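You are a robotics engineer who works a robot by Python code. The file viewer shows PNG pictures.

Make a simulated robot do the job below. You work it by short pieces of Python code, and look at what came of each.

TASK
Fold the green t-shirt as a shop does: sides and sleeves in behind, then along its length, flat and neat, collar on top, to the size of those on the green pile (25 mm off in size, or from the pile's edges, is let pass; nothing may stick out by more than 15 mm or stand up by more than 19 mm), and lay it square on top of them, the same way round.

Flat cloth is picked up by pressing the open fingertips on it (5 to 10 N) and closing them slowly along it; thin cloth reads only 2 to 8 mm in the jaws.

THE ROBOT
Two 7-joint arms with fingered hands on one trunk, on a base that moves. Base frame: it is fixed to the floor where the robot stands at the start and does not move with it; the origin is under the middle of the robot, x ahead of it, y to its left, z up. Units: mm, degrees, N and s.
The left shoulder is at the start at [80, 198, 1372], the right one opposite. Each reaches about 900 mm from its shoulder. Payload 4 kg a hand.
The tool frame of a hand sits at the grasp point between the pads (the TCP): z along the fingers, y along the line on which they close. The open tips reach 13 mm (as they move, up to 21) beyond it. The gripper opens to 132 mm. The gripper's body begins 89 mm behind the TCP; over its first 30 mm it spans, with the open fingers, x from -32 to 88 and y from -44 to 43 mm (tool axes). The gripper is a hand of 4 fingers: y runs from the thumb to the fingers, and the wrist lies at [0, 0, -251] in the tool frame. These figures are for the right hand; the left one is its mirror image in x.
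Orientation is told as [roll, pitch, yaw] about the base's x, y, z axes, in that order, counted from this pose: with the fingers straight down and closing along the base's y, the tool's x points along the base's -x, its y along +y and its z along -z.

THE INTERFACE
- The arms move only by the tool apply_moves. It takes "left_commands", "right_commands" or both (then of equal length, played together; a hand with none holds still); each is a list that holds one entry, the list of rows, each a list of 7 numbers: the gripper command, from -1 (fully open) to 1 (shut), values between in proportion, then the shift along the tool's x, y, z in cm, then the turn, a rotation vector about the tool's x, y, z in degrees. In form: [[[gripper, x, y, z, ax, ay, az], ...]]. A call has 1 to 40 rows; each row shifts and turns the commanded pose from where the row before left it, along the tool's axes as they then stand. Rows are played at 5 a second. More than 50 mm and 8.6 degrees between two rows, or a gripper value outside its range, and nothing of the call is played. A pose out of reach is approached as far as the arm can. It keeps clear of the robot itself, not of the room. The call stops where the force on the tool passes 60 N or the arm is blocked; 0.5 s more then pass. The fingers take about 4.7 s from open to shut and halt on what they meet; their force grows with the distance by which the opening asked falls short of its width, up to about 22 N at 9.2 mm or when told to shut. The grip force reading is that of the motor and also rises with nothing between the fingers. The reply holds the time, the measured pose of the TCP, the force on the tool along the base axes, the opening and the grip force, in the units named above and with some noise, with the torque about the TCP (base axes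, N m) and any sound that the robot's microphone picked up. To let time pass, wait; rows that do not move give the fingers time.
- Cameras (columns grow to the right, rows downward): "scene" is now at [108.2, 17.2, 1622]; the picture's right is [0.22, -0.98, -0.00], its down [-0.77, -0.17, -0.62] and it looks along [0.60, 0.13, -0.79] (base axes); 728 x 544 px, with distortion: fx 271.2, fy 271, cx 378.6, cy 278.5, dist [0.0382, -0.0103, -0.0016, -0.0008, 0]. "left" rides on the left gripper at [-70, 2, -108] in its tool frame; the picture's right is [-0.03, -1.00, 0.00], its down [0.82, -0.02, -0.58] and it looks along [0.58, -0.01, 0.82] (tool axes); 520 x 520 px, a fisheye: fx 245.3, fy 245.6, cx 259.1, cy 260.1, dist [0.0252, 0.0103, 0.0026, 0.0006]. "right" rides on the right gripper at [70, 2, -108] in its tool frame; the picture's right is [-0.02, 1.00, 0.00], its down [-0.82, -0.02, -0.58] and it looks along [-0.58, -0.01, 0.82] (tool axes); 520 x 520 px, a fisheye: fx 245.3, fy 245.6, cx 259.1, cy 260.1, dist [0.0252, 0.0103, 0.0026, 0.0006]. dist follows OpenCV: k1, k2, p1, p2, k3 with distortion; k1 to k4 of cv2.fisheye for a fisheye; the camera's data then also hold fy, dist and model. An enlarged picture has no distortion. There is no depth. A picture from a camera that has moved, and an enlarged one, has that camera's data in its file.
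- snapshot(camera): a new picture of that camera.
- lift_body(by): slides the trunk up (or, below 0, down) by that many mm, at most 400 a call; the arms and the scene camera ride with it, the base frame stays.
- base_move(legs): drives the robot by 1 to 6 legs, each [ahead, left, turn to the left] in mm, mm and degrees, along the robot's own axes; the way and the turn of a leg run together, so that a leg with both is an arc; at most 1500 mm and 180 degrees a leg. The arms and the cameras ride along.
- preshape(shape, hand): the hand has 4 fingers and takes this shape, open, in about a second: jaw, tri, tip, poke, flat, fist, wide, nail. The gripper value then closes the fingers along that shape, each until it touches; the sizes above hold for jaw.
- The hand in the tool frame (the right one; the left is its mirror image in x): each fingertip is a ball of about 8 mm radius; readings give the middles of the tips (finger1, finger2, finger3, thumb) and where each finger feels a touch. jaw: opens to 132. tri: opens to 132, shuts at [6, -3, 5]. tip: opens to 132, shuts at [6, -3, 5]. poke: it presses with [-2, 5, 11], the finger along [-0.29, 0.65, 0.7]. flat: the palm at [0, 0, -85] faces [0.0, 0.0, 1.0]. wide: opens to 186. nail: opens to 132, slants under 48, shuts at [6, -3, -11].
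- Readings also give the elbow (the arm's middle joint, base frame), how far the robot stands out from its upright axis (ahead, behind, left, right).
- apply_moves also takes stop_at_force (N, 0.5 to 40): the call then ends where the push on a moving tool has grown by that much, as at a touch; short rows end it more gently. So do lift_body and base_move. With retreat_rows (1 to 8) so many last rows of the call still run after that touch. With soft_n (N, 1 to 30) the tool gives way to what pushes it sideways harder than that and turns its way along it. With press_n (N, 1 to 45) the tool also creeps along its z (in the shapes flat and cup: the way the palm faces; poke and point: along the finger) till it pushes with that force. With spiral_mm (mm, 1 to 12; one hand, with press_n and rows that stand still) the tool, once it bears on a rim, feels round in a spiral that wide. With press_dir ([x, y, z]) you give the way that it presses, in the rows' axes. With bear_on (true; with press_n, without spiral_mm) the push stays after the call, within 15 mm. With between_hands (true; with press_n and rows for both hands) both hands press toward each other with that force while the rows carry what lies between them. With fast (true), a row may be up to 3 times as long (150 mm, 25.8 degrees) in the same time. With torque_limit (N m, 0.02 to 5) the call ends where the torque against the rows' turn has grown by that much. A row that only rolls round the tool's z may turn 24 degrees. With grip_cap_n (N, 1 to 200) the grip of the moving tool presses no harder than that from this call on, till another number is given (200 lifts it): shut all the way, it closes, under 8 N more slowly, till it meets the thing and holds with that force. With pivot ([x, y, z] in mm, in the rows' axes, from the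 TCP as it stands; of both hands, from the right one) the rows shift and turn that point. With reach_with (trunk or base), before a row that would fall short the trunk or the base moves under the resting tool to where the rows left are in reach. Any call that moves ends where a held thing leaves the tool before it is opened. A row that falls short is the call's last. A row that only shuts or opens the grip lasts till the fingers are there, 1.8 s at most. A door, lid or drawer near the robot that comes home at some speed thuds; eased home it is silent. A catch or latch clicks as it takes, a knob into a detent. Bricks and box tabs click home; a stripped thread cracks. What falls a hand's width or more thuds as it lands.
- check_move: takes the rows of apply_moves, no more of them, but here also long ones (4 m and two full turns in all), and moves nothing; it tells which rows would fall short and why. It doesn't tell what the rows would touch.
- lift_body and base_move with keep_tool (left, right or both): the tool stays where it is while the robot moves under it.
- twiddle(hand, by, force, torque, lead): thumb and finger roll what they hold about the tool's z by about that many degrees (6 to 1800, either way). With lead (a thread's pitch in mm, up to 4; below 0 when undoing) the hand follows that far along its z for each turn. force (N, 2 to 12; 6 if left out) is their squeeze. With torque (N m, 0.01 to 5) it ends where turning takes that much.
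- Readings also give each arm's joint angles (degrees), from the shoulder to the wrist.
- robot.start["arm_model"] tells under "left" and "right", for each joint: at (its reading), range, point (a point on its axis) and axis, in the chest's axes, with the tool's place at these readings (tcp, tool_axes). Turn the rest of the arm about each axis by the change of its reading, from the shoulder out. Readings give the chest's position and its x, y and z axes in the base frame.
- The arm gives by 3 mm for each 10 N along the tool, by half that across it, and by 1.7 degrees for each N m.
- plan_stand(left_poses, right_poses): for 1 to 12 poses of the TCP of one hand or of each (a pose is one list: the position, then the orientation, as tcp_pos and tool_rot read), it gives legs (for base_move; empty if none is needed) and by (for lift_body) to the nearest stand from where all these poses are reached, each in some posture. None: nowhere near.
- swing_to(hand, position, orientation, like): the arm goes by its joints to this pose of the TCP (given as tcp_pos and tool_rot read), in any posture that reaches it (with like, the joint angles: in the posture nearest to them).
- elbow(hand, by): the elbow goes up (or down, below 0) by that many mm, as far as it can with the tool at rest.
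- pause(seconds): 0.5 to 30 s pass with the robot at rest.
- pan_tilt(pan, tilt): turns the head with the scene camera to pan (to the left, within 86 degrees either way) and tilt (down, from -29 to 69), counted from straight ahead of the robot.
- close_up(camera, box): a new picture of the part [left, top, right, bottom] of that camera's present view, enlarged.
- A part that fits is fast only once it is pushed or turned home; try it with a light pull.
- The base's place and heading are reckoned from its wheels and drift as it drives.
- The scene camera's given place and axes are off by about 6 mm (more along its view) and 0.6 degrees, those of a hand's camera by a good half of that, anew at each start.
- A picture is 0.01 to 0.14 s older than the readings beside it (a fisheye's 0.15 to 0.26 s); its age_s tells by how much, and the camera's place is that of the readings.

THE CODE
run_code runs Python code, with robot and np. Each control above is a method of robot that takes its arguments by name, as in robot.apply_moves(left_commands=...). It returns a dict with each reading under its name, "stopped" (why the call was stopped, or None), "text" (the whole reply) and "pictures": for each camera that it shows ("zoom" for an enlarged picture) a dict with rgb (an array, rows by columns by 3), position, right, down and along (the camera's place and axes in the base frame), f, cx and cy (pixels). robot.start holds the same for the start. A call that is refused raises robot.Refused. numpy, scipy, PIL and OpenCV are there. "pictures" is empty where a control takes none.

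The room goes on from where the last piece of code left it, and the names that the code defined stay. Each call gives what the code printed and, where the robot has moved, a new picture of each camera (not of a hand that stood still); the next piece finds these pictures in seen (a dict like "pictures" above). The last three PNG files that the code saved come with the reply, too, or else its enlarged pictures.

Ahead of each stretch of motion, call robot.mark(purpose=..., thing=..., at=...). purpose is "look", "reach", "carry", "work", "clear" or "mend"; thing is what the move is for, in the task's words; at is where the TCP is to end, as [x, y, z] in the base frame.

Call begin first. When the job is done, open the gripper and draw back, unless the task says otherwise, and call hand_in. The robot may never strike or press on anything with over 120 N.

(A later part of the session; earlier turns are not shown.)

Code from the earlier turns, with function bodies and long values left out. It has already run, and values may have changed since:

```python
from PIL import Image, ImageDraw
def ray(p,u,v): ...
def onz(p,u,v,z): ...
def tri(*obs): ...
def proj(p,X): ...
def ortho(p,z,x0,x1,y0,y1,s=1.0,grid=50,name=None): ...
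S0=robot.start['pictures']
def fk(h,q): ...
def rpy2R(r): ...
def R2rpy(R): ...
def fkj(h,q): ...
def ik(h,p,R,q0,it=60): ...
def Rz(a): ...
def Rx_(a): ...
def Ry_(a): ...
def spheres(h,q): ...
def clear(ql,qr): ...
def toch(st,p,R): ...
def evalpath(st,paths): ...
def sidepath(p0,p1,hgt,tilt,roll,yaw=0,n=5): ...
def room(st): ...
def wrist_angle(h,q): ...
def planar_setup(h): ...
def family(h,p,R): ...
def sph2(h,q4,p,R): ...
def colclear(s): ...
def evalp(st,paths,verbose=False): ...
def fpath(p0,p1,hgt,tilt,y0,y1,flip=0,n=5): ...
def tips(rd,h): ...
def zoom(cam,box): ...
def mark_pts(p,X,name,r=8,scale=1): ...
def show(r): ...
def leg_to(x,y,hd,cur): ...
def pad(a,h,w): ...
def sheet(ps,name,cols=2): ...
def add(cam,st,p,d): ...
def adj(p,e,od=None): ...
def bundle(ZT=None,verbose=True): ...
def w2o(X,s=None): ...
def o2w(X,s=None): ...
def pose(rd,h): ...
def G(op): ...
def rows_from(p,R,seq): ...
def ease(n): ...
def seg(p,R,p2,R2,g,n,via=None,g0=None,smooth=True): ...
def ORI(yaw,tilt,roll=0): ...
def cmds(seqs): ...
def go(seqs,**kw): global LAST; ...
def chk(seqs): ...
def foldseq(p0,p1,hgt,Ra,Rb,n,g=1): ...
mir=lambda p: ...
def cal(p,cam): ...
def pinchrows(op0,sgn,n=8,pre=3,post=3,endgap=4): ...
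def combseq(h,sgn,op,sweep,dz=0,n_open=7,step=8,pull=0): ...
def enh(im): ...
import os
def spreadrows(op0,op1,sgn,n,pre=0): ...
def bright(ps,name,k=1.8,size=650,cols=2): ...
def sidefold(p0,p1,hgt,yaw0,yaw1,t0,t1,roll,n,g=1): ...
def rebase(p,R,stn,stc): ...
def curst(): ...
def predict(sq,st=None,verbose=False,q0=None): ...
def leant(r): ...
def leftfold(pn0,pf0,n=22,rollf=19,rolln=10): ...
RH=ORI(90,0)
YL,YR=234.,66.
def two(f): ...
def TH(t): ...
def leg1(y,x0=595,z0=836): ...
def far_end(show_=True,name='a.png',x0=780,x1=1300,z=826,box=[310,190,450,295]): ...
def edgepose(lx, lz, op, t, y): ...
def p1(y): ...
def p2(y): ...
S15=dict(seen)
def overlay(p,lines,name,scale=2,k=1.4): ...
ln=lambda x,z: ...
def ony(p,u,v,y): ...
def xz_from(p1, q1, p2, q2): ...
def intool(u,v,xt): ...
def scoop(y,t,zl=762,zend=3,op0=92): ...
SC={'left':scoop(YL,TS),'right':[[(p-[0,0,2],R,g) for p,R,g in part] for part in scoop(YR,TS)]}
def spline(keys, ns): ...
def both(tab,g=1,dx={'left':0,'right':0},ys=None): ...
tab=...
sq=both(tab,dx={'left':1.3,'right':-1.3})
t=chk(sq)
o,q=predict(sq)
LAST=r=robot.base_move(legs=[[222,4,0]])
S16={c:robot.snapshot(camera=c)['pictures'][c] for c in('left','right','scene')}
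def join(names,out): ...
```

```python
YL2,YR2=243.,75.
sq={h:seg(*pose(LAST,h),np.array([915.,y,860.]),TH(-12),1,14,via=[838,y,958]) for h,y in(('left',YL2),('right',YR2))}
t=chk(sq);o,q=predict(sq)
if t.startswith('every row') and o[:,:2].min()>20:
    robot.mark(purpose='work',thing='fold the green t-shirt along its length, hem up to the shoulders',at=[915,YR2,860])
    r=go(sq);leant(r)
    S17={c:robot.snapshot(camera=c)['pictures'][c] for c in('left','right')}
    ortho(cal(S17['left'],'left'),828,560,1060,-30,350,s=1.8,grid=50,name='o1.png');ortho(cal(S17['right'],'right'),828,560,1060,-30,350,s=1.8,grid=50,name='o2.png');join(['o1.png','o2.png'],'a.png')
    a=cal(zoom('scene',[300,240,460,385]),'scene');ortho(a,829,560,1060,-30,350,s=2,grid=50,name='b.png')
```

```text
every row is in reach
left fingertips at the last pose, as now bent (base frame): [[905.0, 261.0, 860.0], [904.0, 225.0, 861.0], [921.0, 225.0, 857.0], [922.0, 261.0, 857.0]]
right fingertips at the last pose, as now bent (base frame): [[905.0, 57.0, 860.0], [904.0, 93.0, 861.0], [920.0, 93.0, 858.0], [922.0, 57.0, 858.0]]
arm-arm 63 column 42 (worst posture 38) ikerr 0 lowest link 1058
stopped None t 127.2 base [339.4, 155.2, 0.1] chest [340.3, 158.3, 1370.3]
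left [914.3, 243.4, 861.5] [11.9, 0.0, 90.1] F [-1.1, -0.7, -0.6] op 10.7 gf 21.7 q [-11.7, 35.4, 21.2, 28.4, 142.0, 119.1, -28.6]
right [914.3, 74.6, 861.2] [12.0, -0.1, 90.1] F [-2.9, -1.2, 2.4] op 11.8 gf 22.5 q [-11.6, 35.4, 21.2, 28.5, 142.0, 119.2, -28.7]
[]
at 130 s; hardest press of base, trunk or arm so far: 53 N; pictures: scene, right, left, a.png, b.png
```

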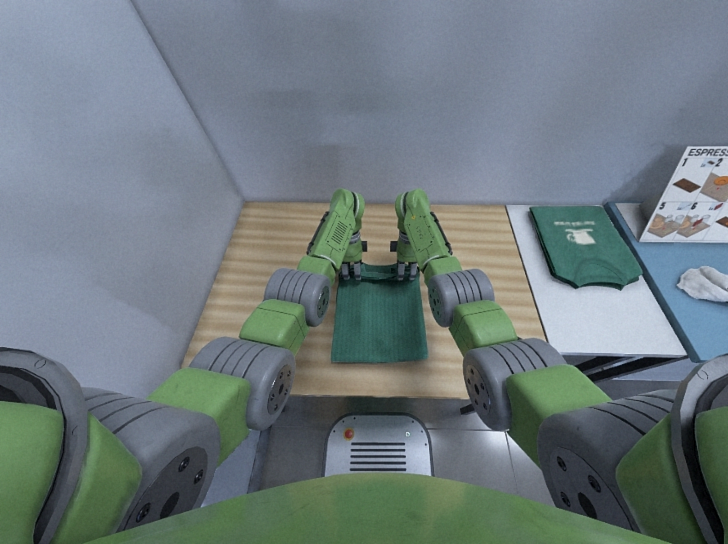

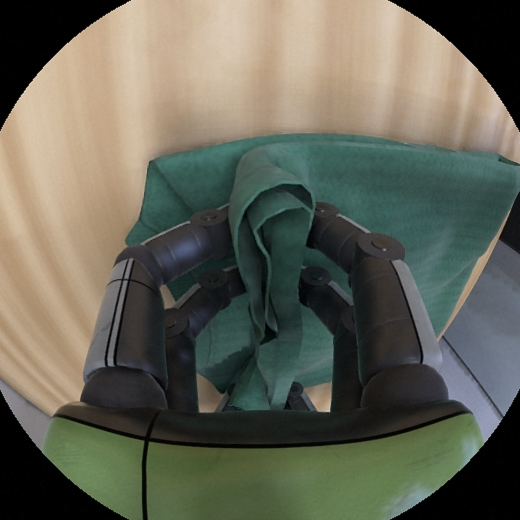

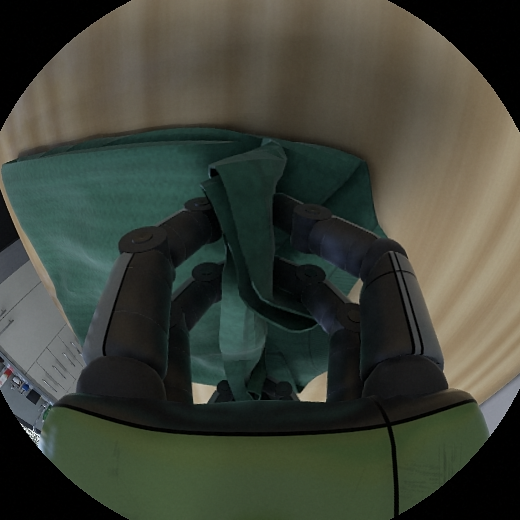

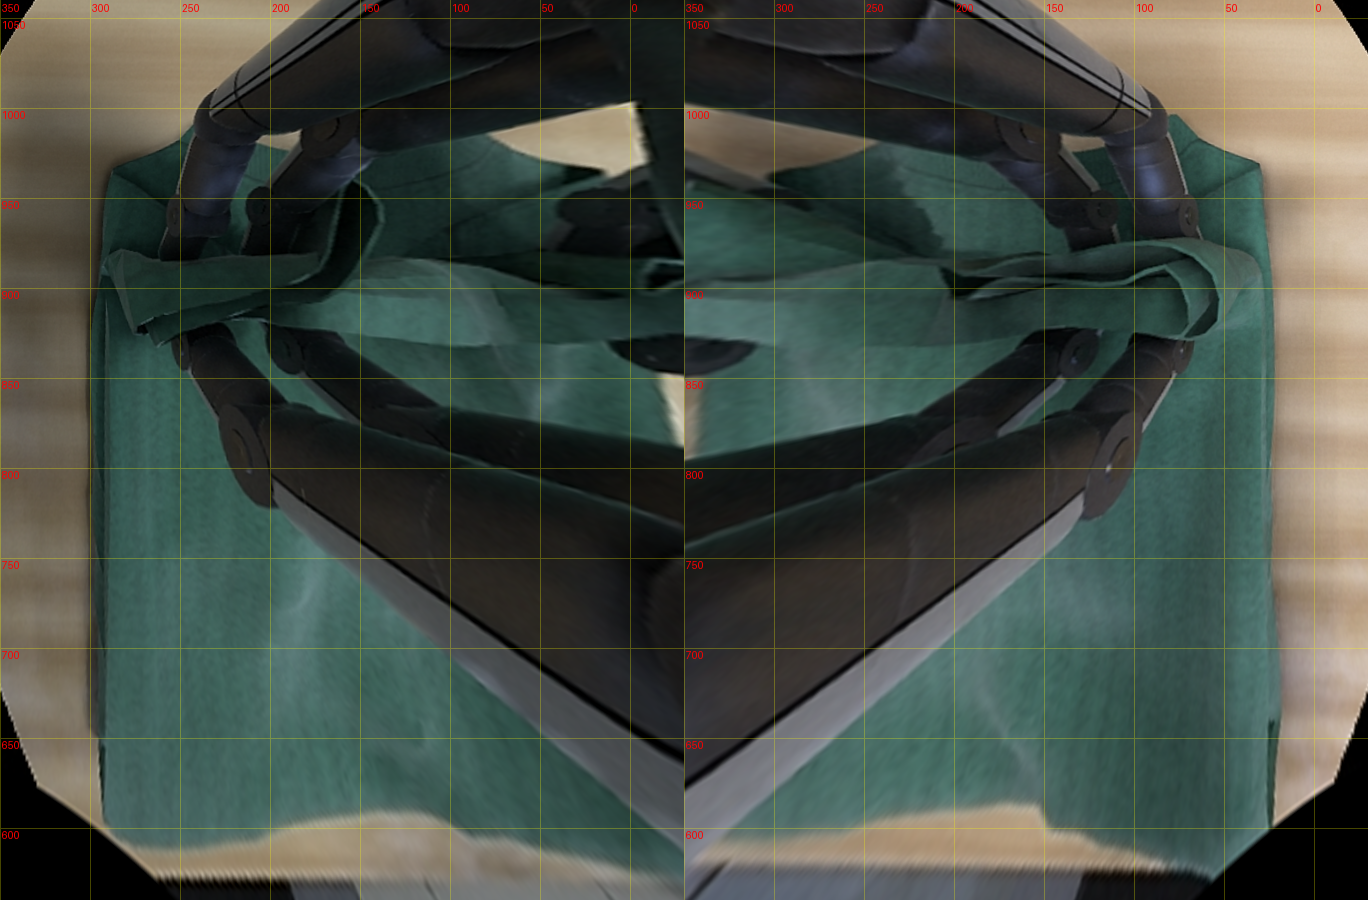

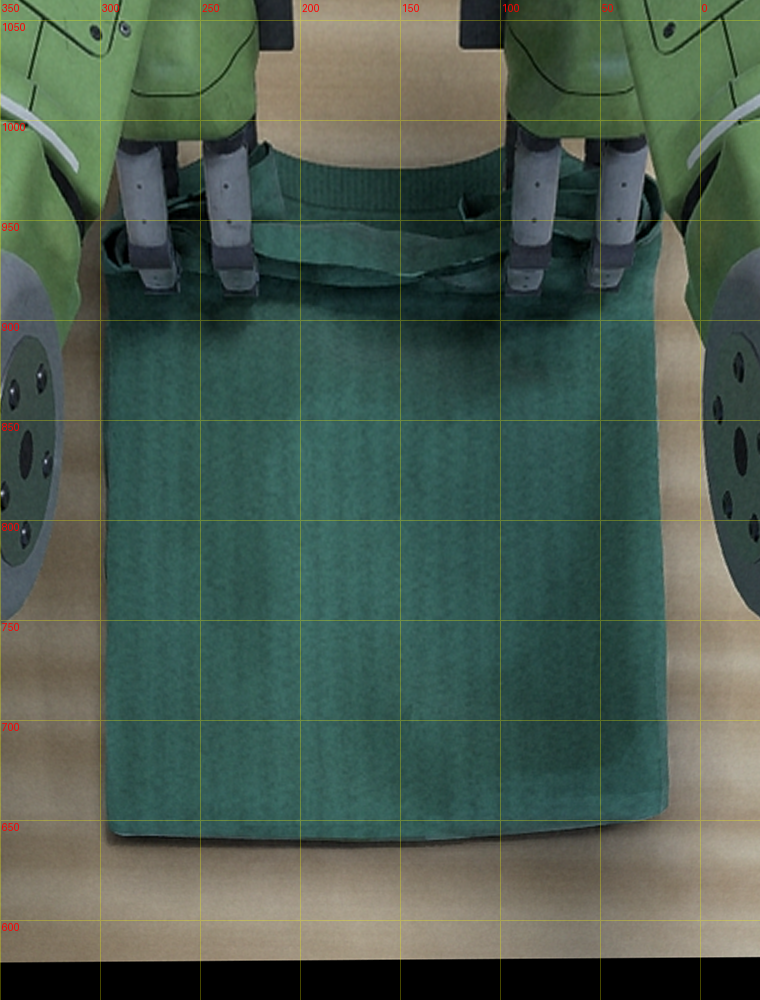

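```python
sq={}
for h in('left','right'):
    p,R=pose(LAST,h);d=3 if h=='left' else 0
    sq[h]=seg(p,R,p+[d+1,0,-1],R,G(54),3,smooth=False)+seg(p+[d+1,0,-1],R,p+[d+19,0,-2],TH(-4),G(54),7,smooth=False)
t=chk(sq);o,q=predict(sq)
if t.startswith('every row'):
    robot.mark(purpose='clear',thing='let go of the hem of the green t-shirt',at=sq['right'][-1][0].tolist())
    r=go(sq);leant(r)
    a=cal(zoom('scene',[300,240,460,385]),'scene');ortho(a,832,560,1060,-30,350,s=2,grid=50,name='b.png')
    bright([zoom('left',[130,100,390,400]),zoom('right',[130,100,390,400])],'a.png',k=1.5,size=720)
```

```text
every row is in reach
left fingertips at the last pose, as now bent (base frame): [[928.0, 261.0, 857.0], [927.0, 225.0, 856.0], [944.0, 225.0, 856.0], [945.0, 261.0, 856.0]]
right fingertips at the last pose, as now bent (base frame): [[925.0, 57.0, 857.0], [923.0, 93.0, 856.0], [939.0, 93.0, 857.0], [942.0, 57.0, 857.0]]
arm-arm 65 column 155 (worst posture 155) ikerr 0 lowest link 1058
stopped None t 135.2 base [339.4, 155.2, 0.1] chest [340.0, 158.3, 1370.4]
left [936.1, 243.3, 859.3] [4.0, 0.0, 90.1] F [1.3, 0.1, -0.3] op 54.4 gf 0.1 q [-12.0, 30.8, 22.6, 35.2, 143.8, 113.0, -25.0]
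right [932.6, 74.3, 859.4] [4.0, -0.2, 89.8] F [0.1, 0.7, -2.2] op 54.4 gf 0.1 q [-11.9, 29.2, 23.9, 36.2, 143.4, 113.9, -25.3]
[]
at 136 s; hardest press of base, trunk or arm so far: 53 N; pictures: scene, right, left, b.png, a.png
```

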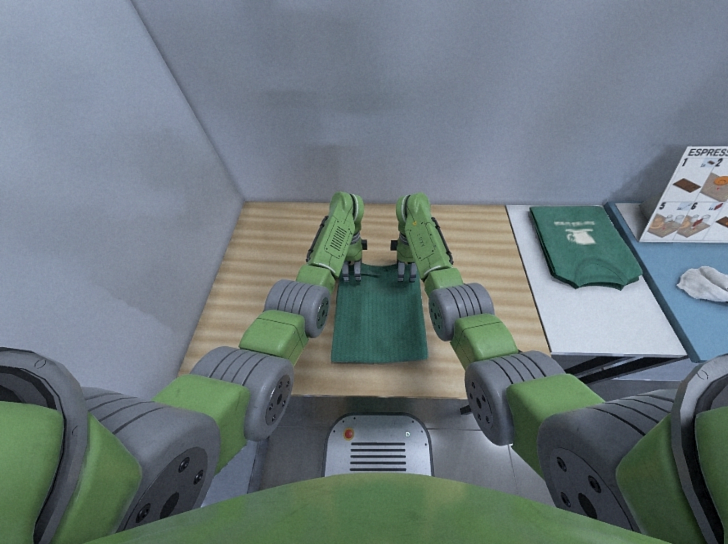

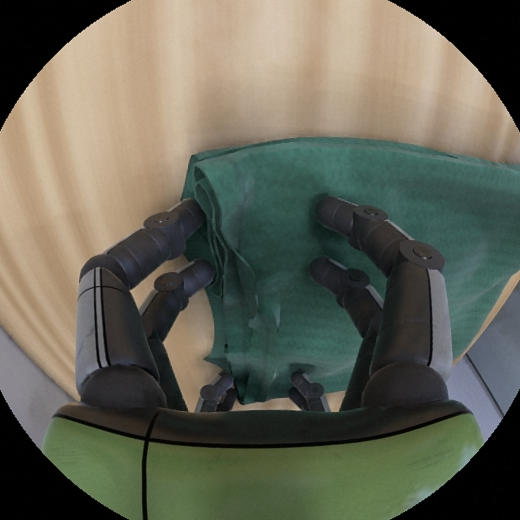

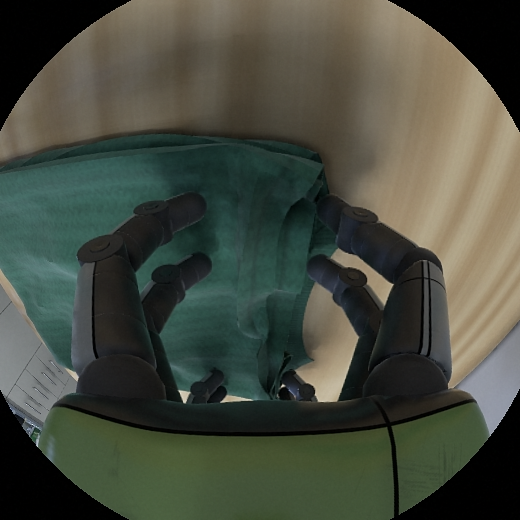

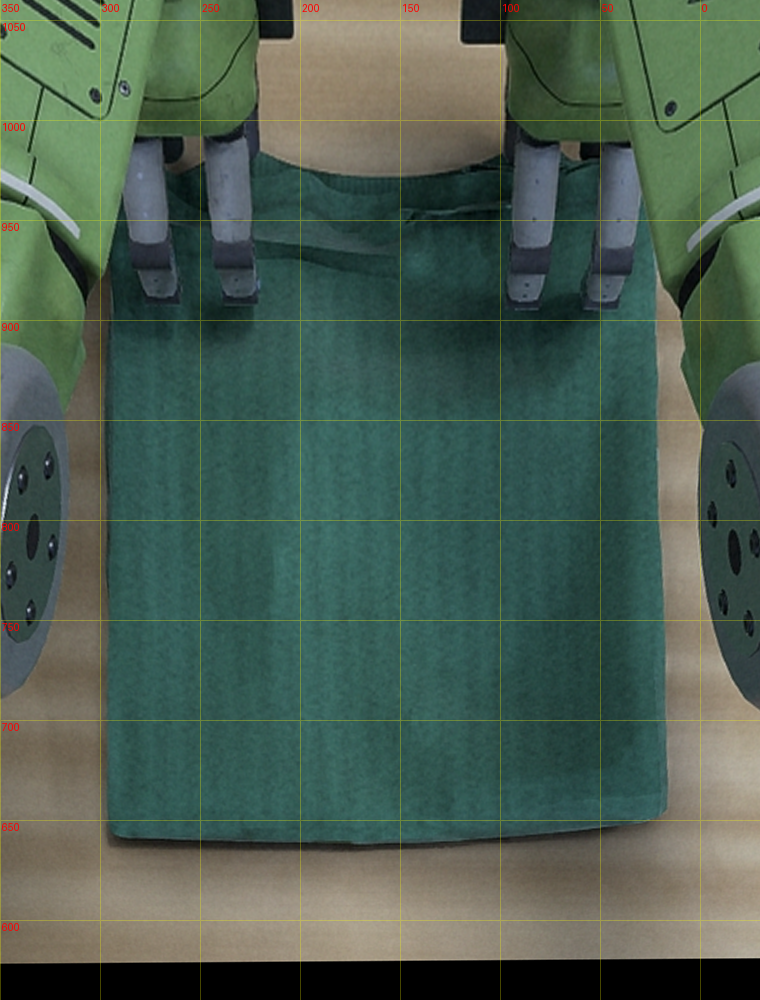

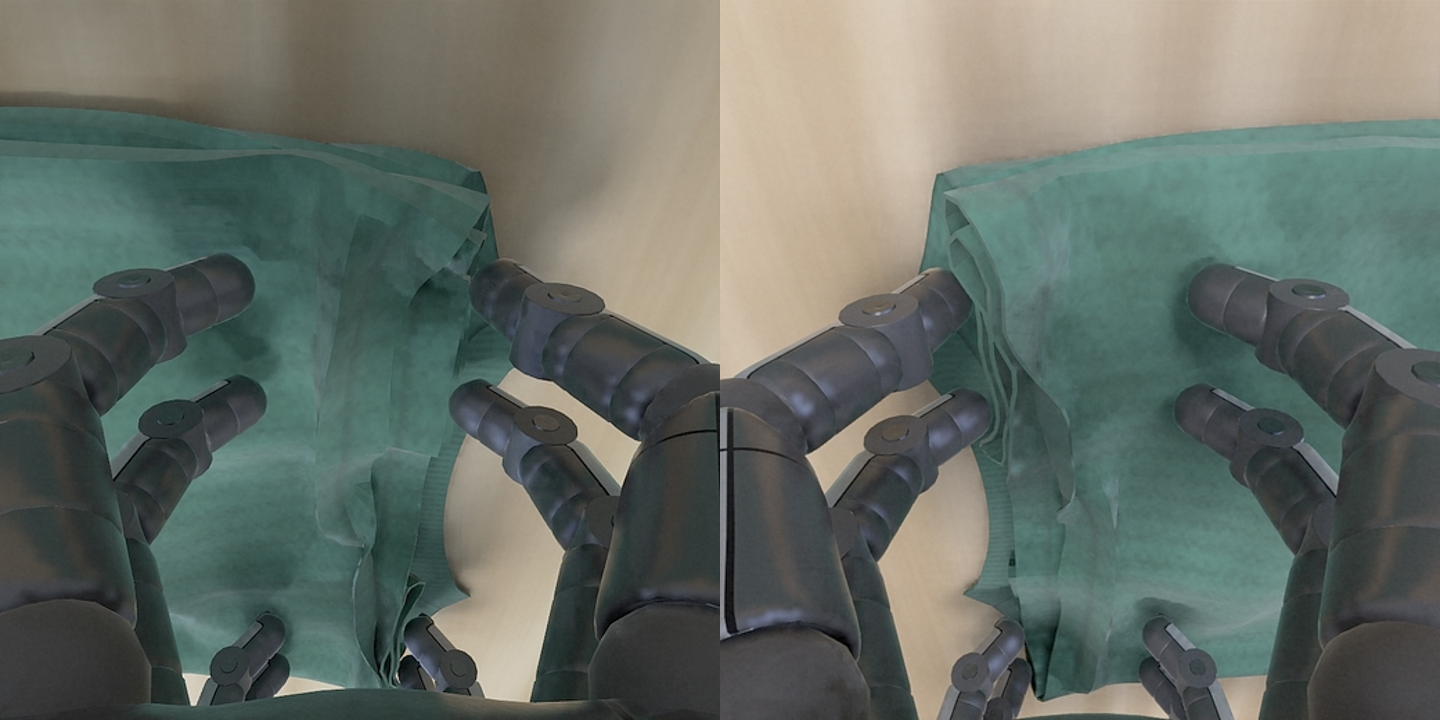

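```python
bright([zoom('scene',[325,235,435,310]),zoom('right',[180,230,340,410]),zoom('left',[190,230,350,410])],'a.png',k=1.6,size=700,cols=2)
```

```text
at 136 s; hardest press of base, trunk or arm so far: 53 N; pictures: a.png
```

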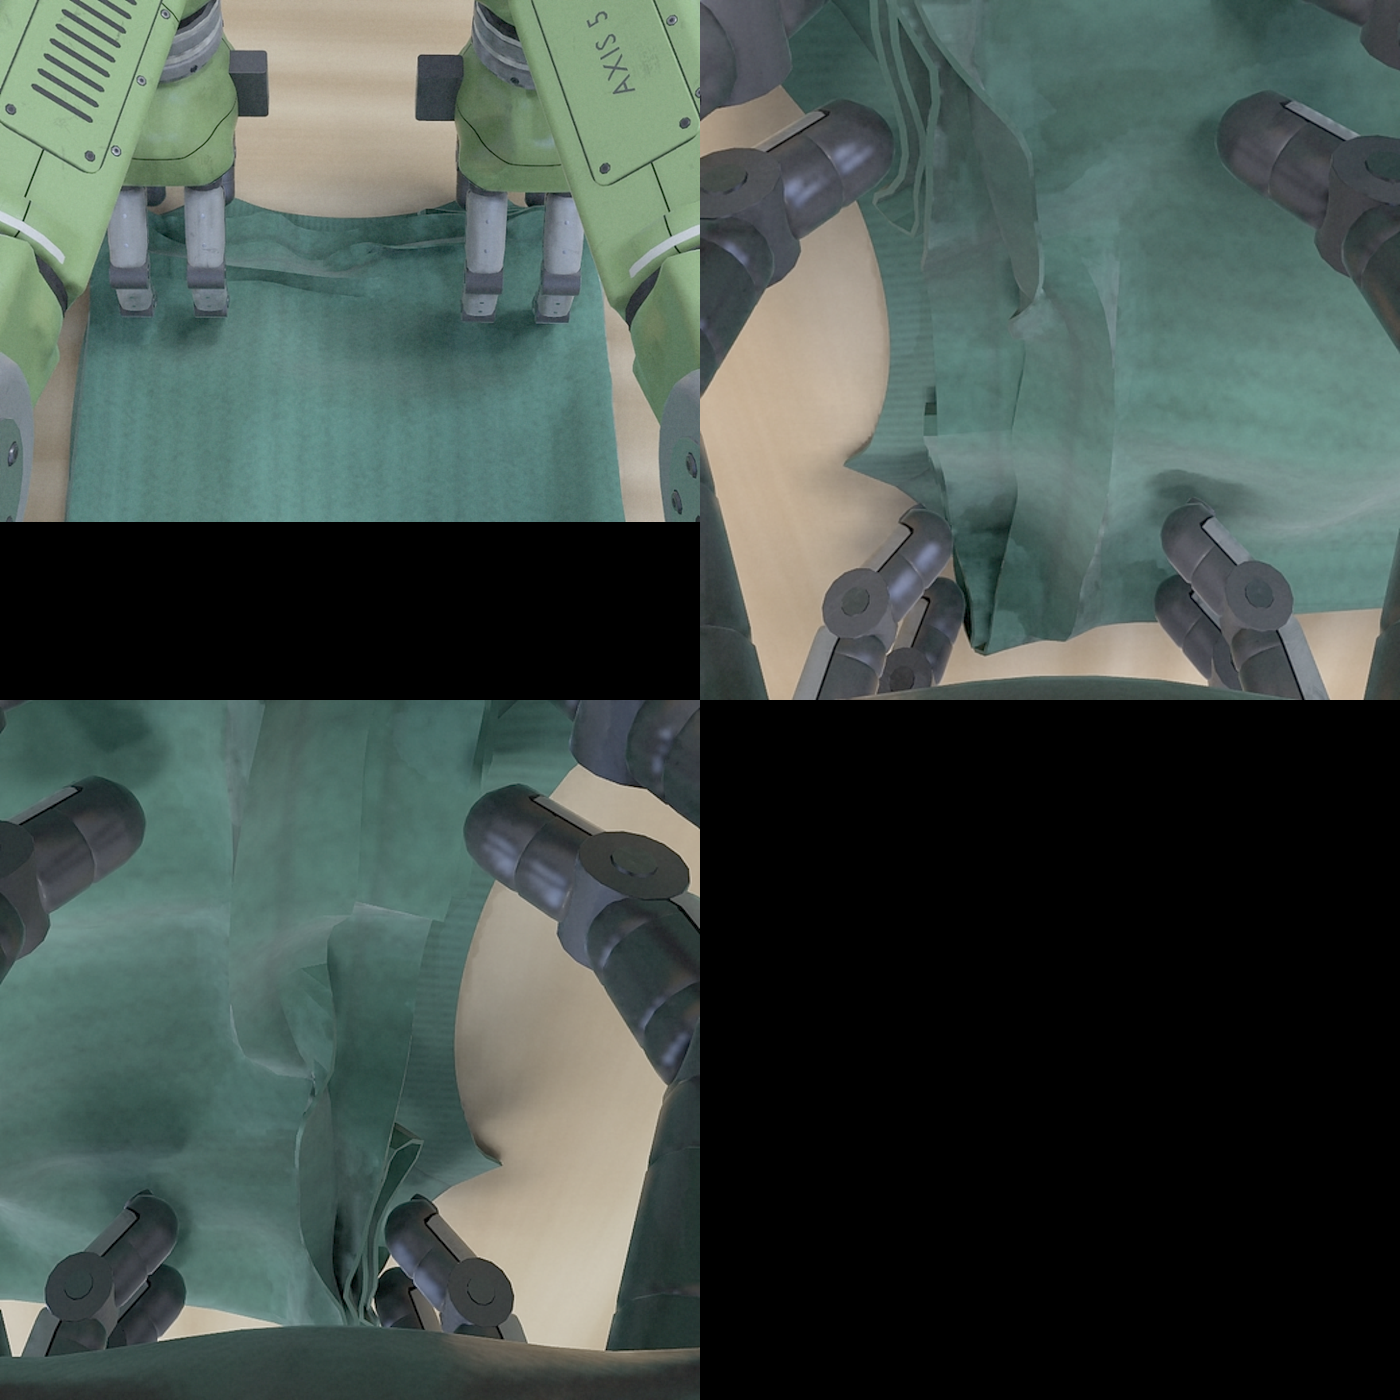

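```python
sq={};s2={}
for h,dy in(('left',-4),('right',10)):
    p,R=pose(LAST,h);e=p+[56,dy,1]
    sq[h]=seg(p,R,e,TH(0),G(54),7,smooth=False)
    y=YL2+8 if h=='left' else YR2-8
    s2[h]=seg(e,TH(0),e+[0,0,26],TH(4),G(54),2,smooth=False)+seg(e+[0,0,26],TH(4),np.array([722,y,885.]),TH(0),G(30),12,via=[880,y,915],g0=G(54))
al={h:sq[h]+s2[h] for h in sq};t=chk(al);o,q=predict(al)
if t.startswith('every row') and o[:,:2].min()>20:
    robot.mark(purpose='work',thing='smooth the hem of the green t-shirt flat',at=sq['right'][-1][0].tolist())
    r=go(sq);leant(r)
    robot.mark(purpose='reach',thing='fold end of the green t-shirt',at=s2['right'][-1][0].tolist())
    s2={h:s2[h] for h in s2};r=go(s2);leant(r)
    a=cal(zoom('scene',[300,240,460,385]),'scene');ortho(a,832,560,1060,-30,350,s=2,grid=50,name='b.png')
    bright([zoom('scene',[325,235,435,310]),zoom('left',[330,120,520,380]),zoom('right',[0,120,190,380])],'a.png',k=1.5,size=700)
```

```text
every row is in reach
left fingertips at the last pose, as now bent (base frame): [[687.0, 269.0, 880.0], [687.0, 233.0, 880.0], [757.0, 233.0, 880.0], [757.0, 269.0, 880.0]]
right fingertips at the last pose, as now bent (base frame): [[687.0, 49.0, 880.0], [687.0, 85.0, 880.0], [757.0, 85.0, 880.0], [757.0, 49.0, 880.0]]
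arm-arm 51 column 41 (worst posture 36) ikerr 0 lowest link 1028
stopped None t 138.2 base [339.4, 155.2, 0.1] chest [340.9, 158.4, 1370.3]
left [991.6, 239.6, 859.8] [-0.1, -0.1, 90.1] F [0.9, -1.2, 0.8] op 54.4 gf 0.0 q [-11.6, 50.1, 5.8, 24.7, 150.6, 96.4, -17.6]
right [989.2, 85.2, 860.5] [-0.1, 0.2, 89.8] F [-0.2, 2.6, -0.4] op 54.4 gf 0.0 q [-12.3, 48.9, 7.0, 25.4, 150.1, 97.3, -16.9]
[]
stopped None t 142.1 base [339.4, 155.2, 0.1] chest [337.2, 158.3, 1370.4]
left [722.6, 251.4, 886.1] [0.0, 0.3, 89.7] F [1.2, -1.0, -0.2] op 30.0 gf 0.1 q [-18.8, -29.1, 53.3, 82.4, 129.7, 135.3, -32.1]
right [722.3, 65.6, 885.3] [0.0, -0.1, 90.2] F [-0.7, 0.9, 0.1] op 27.8 gf 0.0 q [-18.8, -29.2, 53.3, 82.3, 129.5, 135.2, -31.8]
[]
at 142 s; hardest press of base, trunk or arm so far: 53 N; pictures: scene, right, left, b.png, a.png
```

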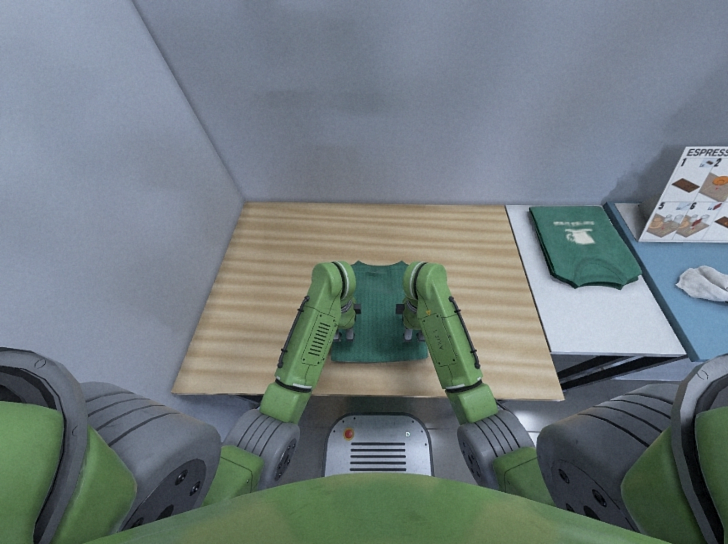

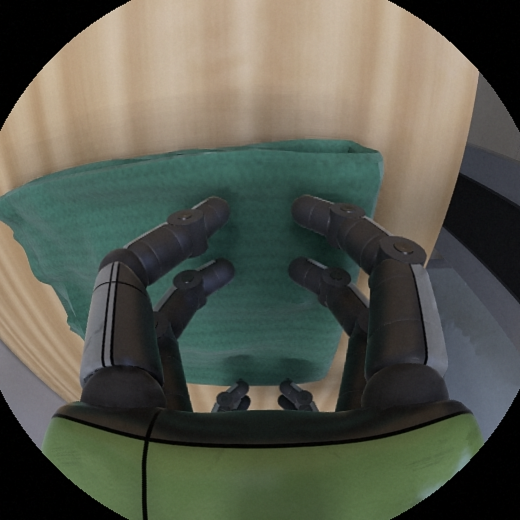

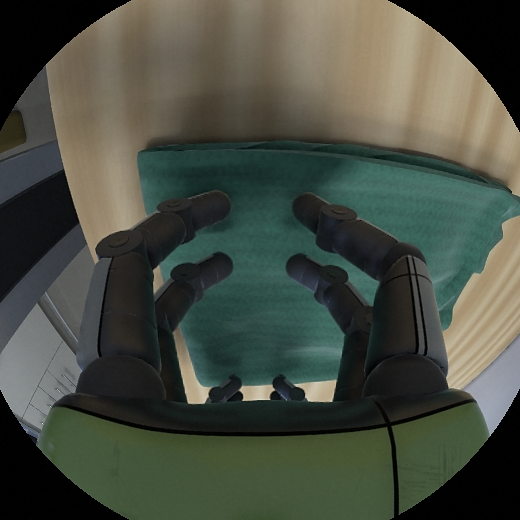

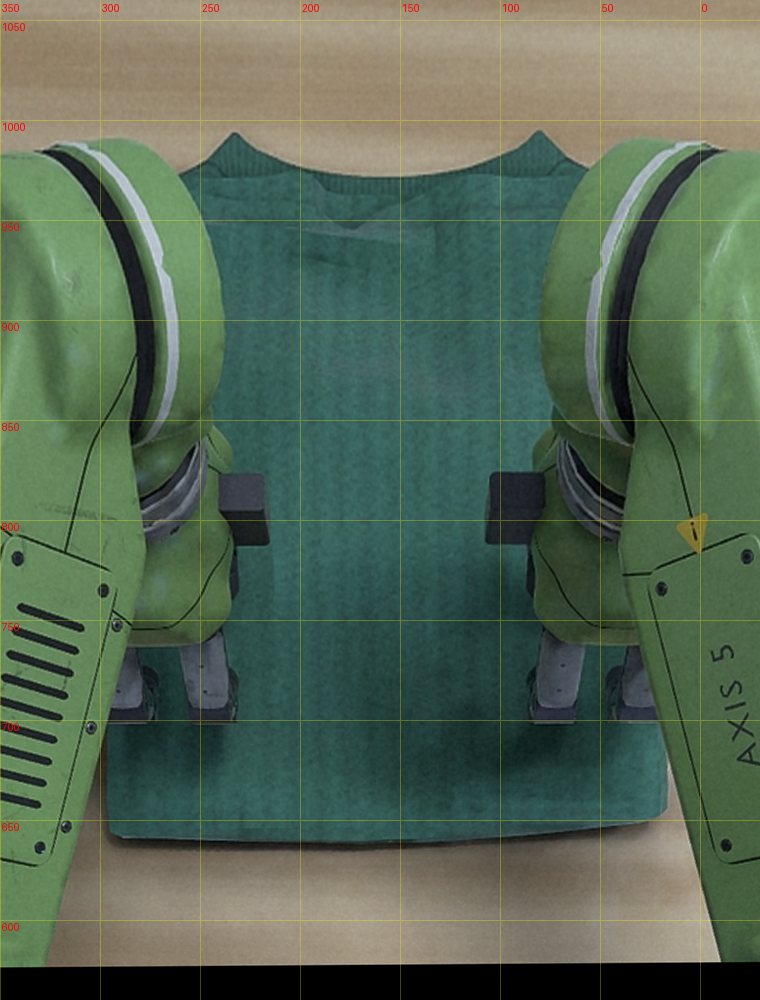

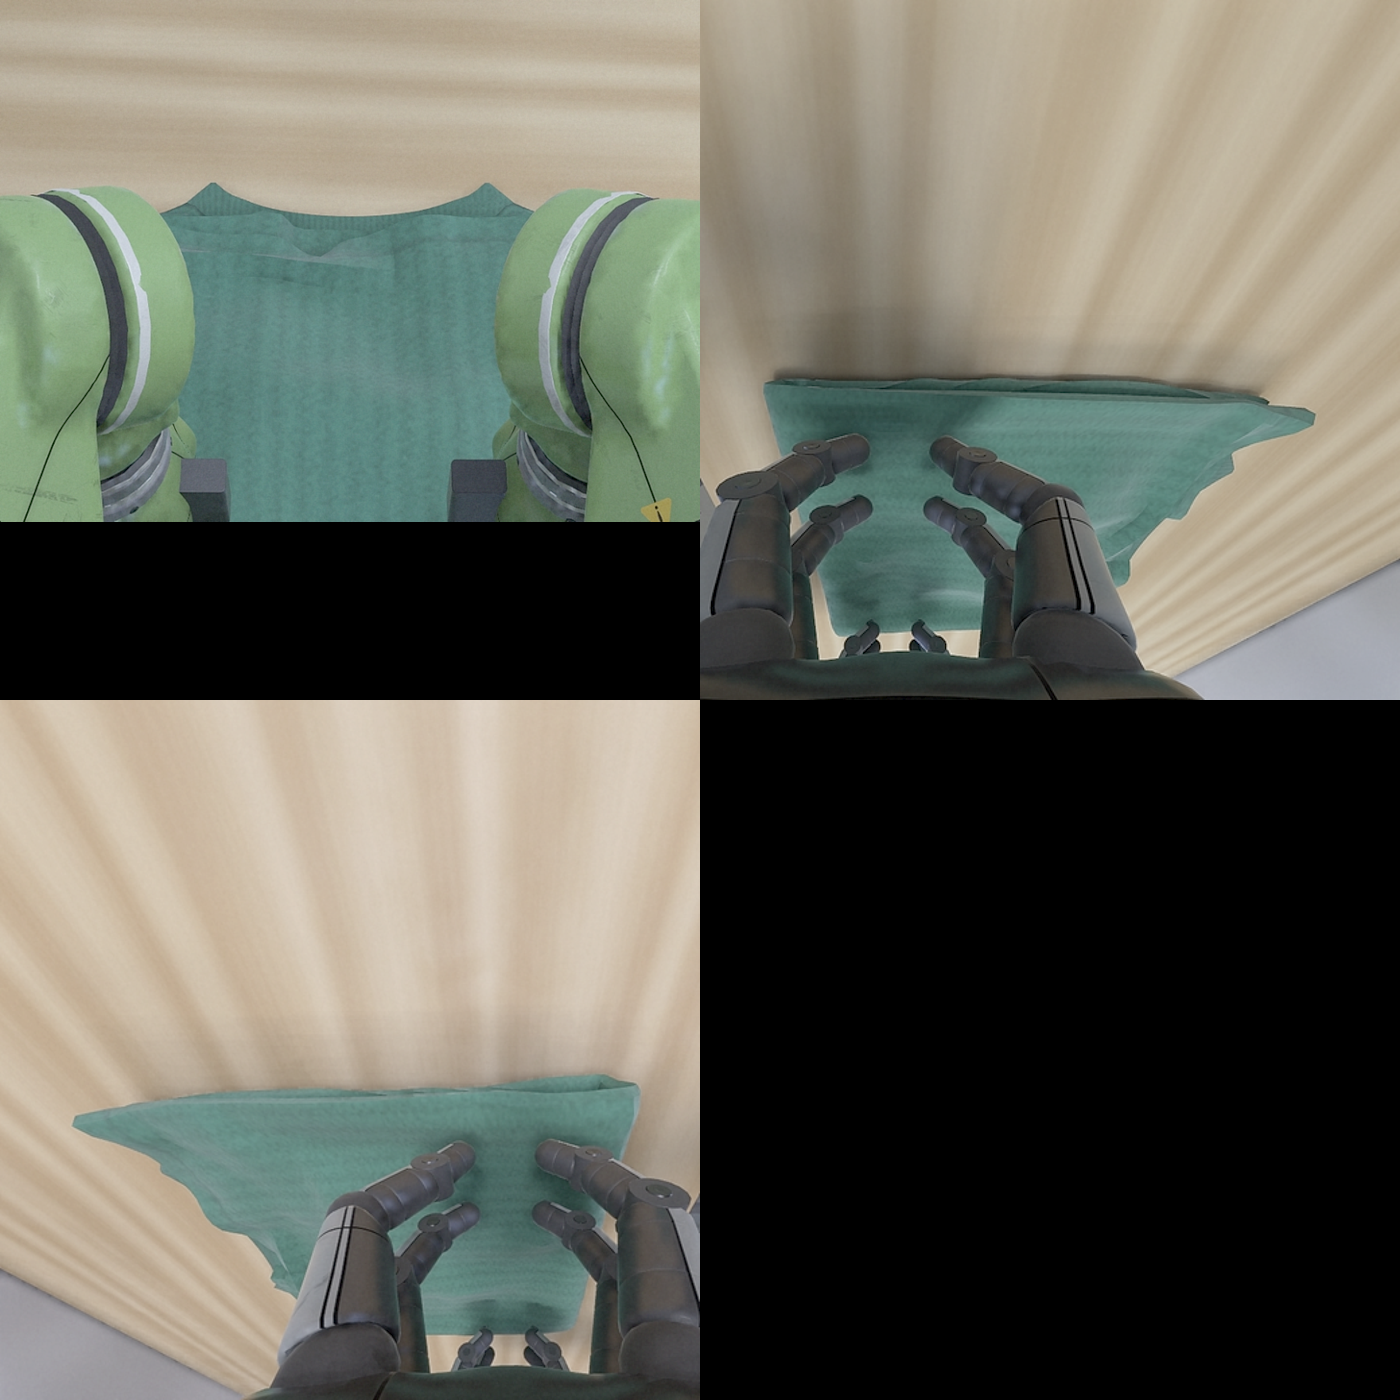

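```python
SN=dict(seen)
g=zoom('scene',[590,130,728,260]);g2=zoom('scene',[440,320,728,500])
Image.fromarray(g['rgb']).save('a.png');G1=cal(g,'scene')
P0=cal(S0['scene'],'scene')
def up_(p,box,name,s=5):
    Image.fromarray(p['rgb']).crop(box).resize(((box[2]-box[0])*s,(box[3]-box[1])*s),Image.BICUBIC).save(name)
up_(S0['scene'],(430,140,728,450),'b.png',4)
Image.fromarray(g2['rgb']).save('c.png');G2=cal(g2,'scene')
```

```text
at 142 s; hardest press of base, trunk or arm so far: 53 N; pictures: a.png, b.png, c.png
```

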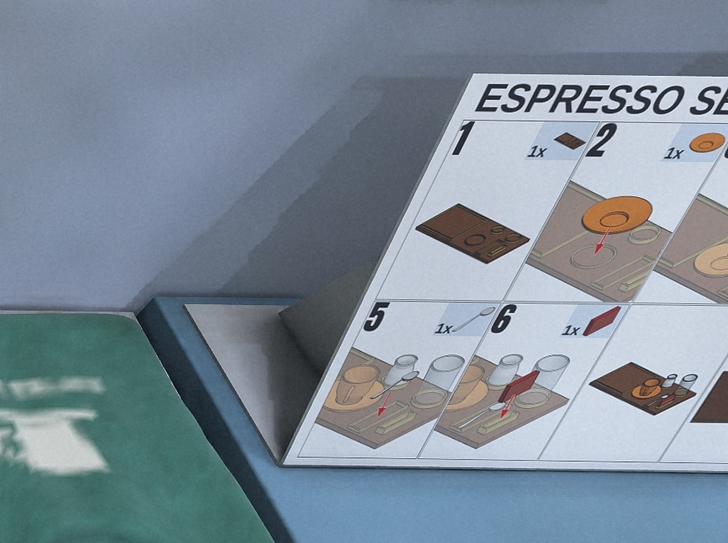

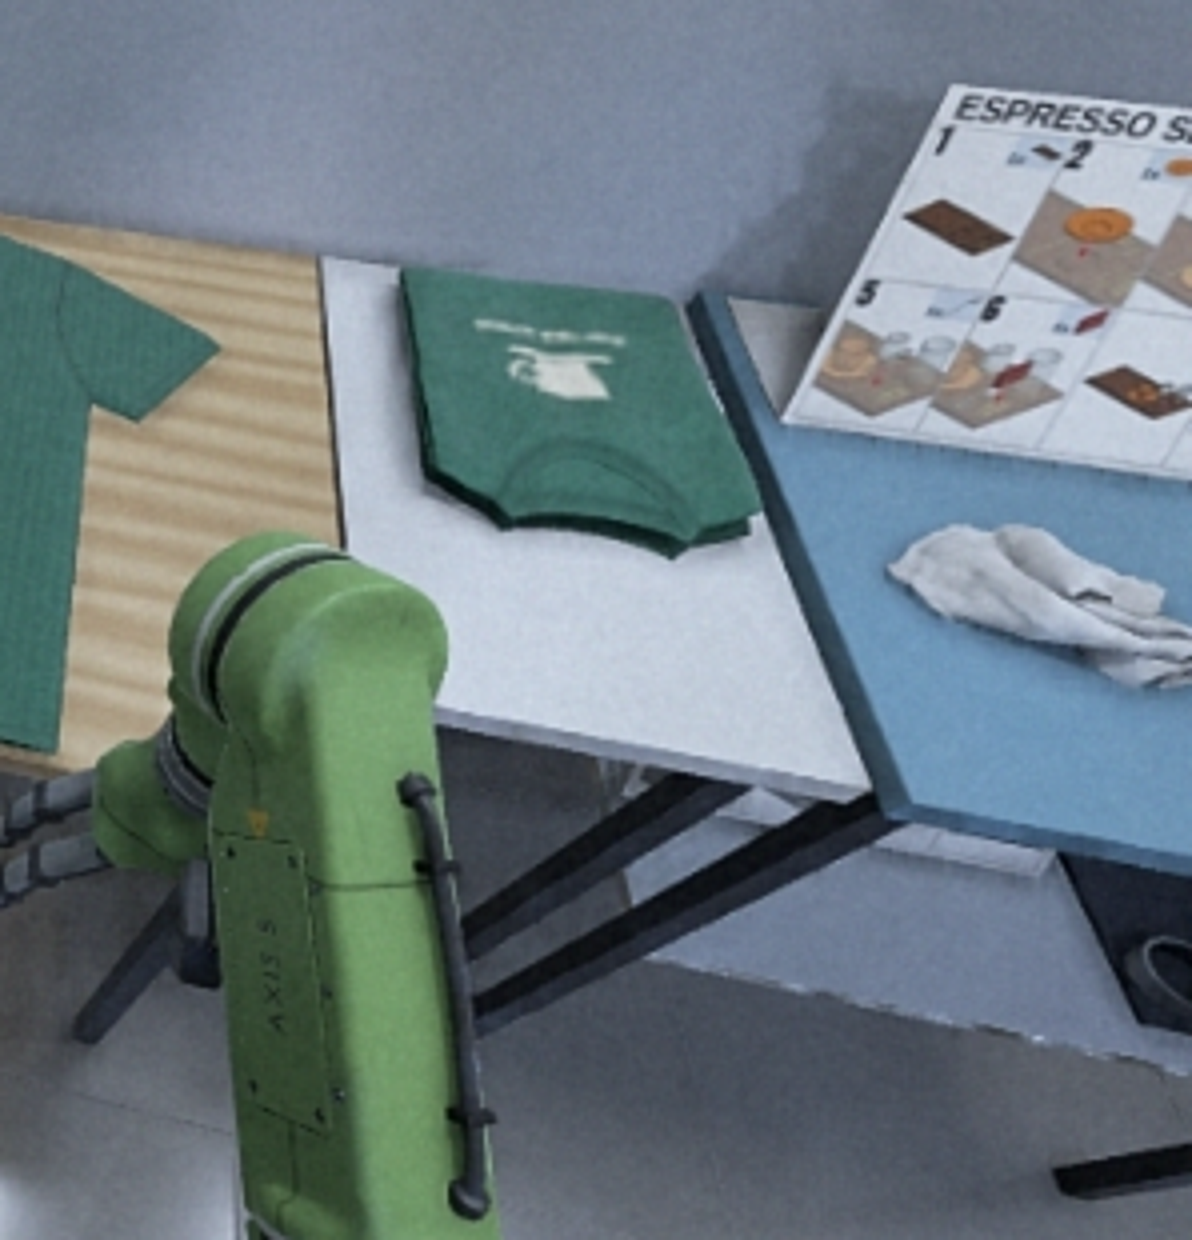

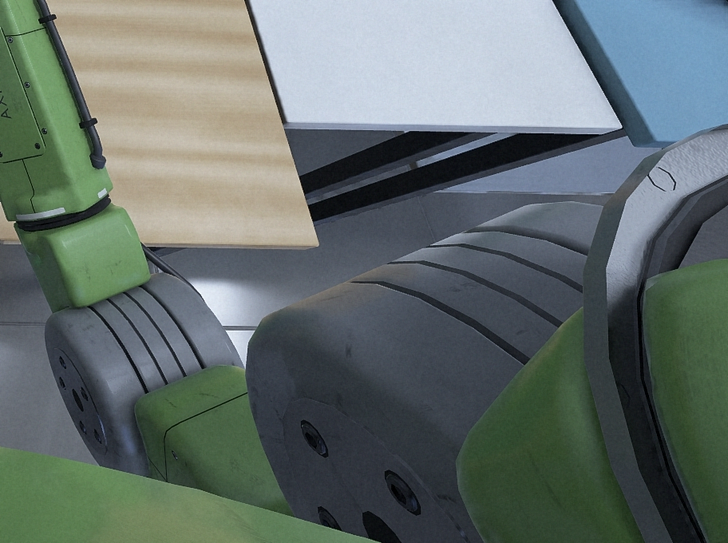

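```python
b0=lambda u,v:(430+u/4-.375,140+v/4-.375)
print('sign top-left',tri((G1,472,73),(P0,*b0(950,84))))
print('sign bottom-left',tri((G1,280,467),(P0,*b0(781,422))))
print('sign foot back',tri((G1,183,305),(P0,*b0(726,297))))
print('blue corner',tri((G2,645,147),(P0,*b0(900,820))))
print('white corner',onz(G2,620,127,820.5),onz(G2,287,123,820.5),'wood corner',onz(G2,318,245,820.5))
P15=cal(S15['scene'],'scene')
# picture from the stand at x=110 (kept as S-less): use fresh numbers from that view's camera model
Pb110=dict(P15);Pb110['position']=np.array(P15['position'])+[110.6-295.7,0.3,-3.3]
def rot_about(p,ang,c):
    q=dict(p);M=Rz(ang);q['position']=M@(np.array(p['position'])-c)+c
    for k in('right','down','along'):q[k]=M@np.array(p[k])
    return q
Pb110=rot_about(Pb110,0.65,np.array([110.6,152.4,0]))
for q in[(456,370),(518,350),(536,353),(666,355),(289,368)]:print('foot',q,np.round(onz(Pb110,*q,0)))
for q in[(398,52),(393,57),(456,78),(458,83),(369,78)]:print('left0',np.round(onz(cal(S0['left'],'left'),*q,0)))
YP=-562
for xb,dz in((400,0),(420,0),(420,-60),(440,0),(440,-60),(400,-100)):
  for t in(15,20,25,30,35):
    p,R=toch((xb,YP,0,dz),[1203,YP+84,888],TH(t));q,e=ik('left',p,R,[-11,35,21,28,142,100,-20],it=80)
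    print((xb,dz,t),round(e),end=' | ')
  print()
```

```text
sign top-left (array([1215.67308337, -754.52129978, 1109.03036428]), [0.3, 0.3])
sign bottom-left (array([1067.13470452, -755.79920298,  844.19633454]), [0.3, 0.3])
sign foot back (array([1257.41426243, -753.94523086,  846.77215407]), [0.2, 0.2])
blue corner (array([ 656.29541231, -748.15273492,  808.85894681]), [1.0, 1.0])
white corner [ 675.94549423 -721.3373972   820.5       ] [ 677.77724342 -345.50228556  820.5       ] wood corner [ 549.71925531 -336.61367572  820.5       ]
foot (456, 370) [ 586. -293.    0.]
foot (518, 350) [ 707. -679.    0.]
foot (536, 353) [ 690. -779.    0.]
foot (666, 355) [  688. -1521.     0.]
foot (289, 368) [592. 671.   0.]
left0 [ 745. -411.    0.]
left0 [ 715. -389.    0.]
left0 [ 718. -759.    0.]
left0 [ 697. -777.    0.]
left0 [ 592. -283.    0.]
(400, 0, 15) 58 | (400, 0, 20) 45 | (400, 0, 25) 30 | (400, 0, 30) 18 | (400, 0, 35) 7 | 
(420, 0, 15) 42 | (420, 0, 20) 28 | (420, 0, 25) 13 | (420, 0, 30) 0 | (420, 0, 35) 0 | 
(420, -60, 15) 24 | (420, -60, 20) 9 | (420, -60, 25) 0 | (420, -60, 30) 0 | (420, -60, 35) 0 | 
(440, 0, 15) 26 | (440, 0, 20) 12 | (440, 0, 25) 0 | (440, 0, 30) 0 | (440, 0, 35) 0 | 
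(440, -60, 15) 8 | (440, -60, 20) 0 | (440, -60, 25) 0 | (440, -60, 30) 0 | (440, -60, 35) 0 | 
(400, -100, 15) 31 | (400, -100, 20) 16 | (400, -100, 25) 0 | (400, -100, 30) 0 | (400, -100, 35) 0 |
at 142 s; hardest press of base, trunk or arm so far: 53 N; pictures: none, as the robot has not moved
```

```python
YD={'left':251.,'right':67.}
robot.mark(purpose='reach',thing='folded green t-shirt',at=[722,67,840])
sq={h:seg(*pose(LAST,h),np.array([722,YD[h],845.]),RH,G(30),4) for h in YD};r=go(sq)
still=[[G(30),0,0,0,0,0,0]]*7
robot.mark(purpose='work',thing='slide the folded green t-shirt to the table edge',at=[682,67,838])
rows=still+[[G(30),0,d,0,0,0,0] for d in(.4,.7,.9,.9,.7,.4)]
LAST=r=robot.apply_moves(left_commands=[rows],right_commands=[rows],press_n=4);show(r);leant(r)
a=cal(zoom('scene',[300,250,460,405]),'scene');ortho(a,832,520,1020,-30,350,s=2,grid=50,name='b.png')
bright([zoom('left',[100,100,360,360]),zoom('right',[160,100,420,360])],'a.png',k=1.5,size=650)
```

```text
stopped None t 143.3 base [339.4, 155.2, 0.1] chest [336.9, 158.2, 1370.5]
left [721.7, 251.2, 845.7] [0.2, -0.1, 90.2] F [0.9, -0.1, 3.4] op 30.0 gf 0.1 q [-19.0, -25.9, 45.7, 81.4, 135.1, 126.5, -25.7]
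right [721.2, 66.9, 845.5] [0.0, 0.0, 90.2] F [-2.0, 0.7, 3.2] op 28.9 gf 0.0 q [-19.1, -26.2, 45.7, 81.6, 135.4, 126.2, -25.6]
stopped None t 146.7 base [339.4, 155.2, 0.1] chest [336.9, 158.3, 1370.4]
left [682.6, 251.0, 844.4] [0.0, -0.1, 90.2] F [3.7, -1.1, 3.3] op 30.3 gf 0.1 q [-21.7, -33.1, 45.7, 88.3, 135.5, 125.9, -22.7]
right [682.3, 67.2, 843.5] [-0.2, -0.1, 90.2] F [1.8, 1.2, 4.5] op 21.8 gf 0.7 q [-21.8, -33.3, 45.5, 88.6, 135.9, 125.3, -22.5]
[]
at 147 s; hardest press of base, trunk or arm so far: 53 N; pictures: scene, right, left, b.png, a.png
```

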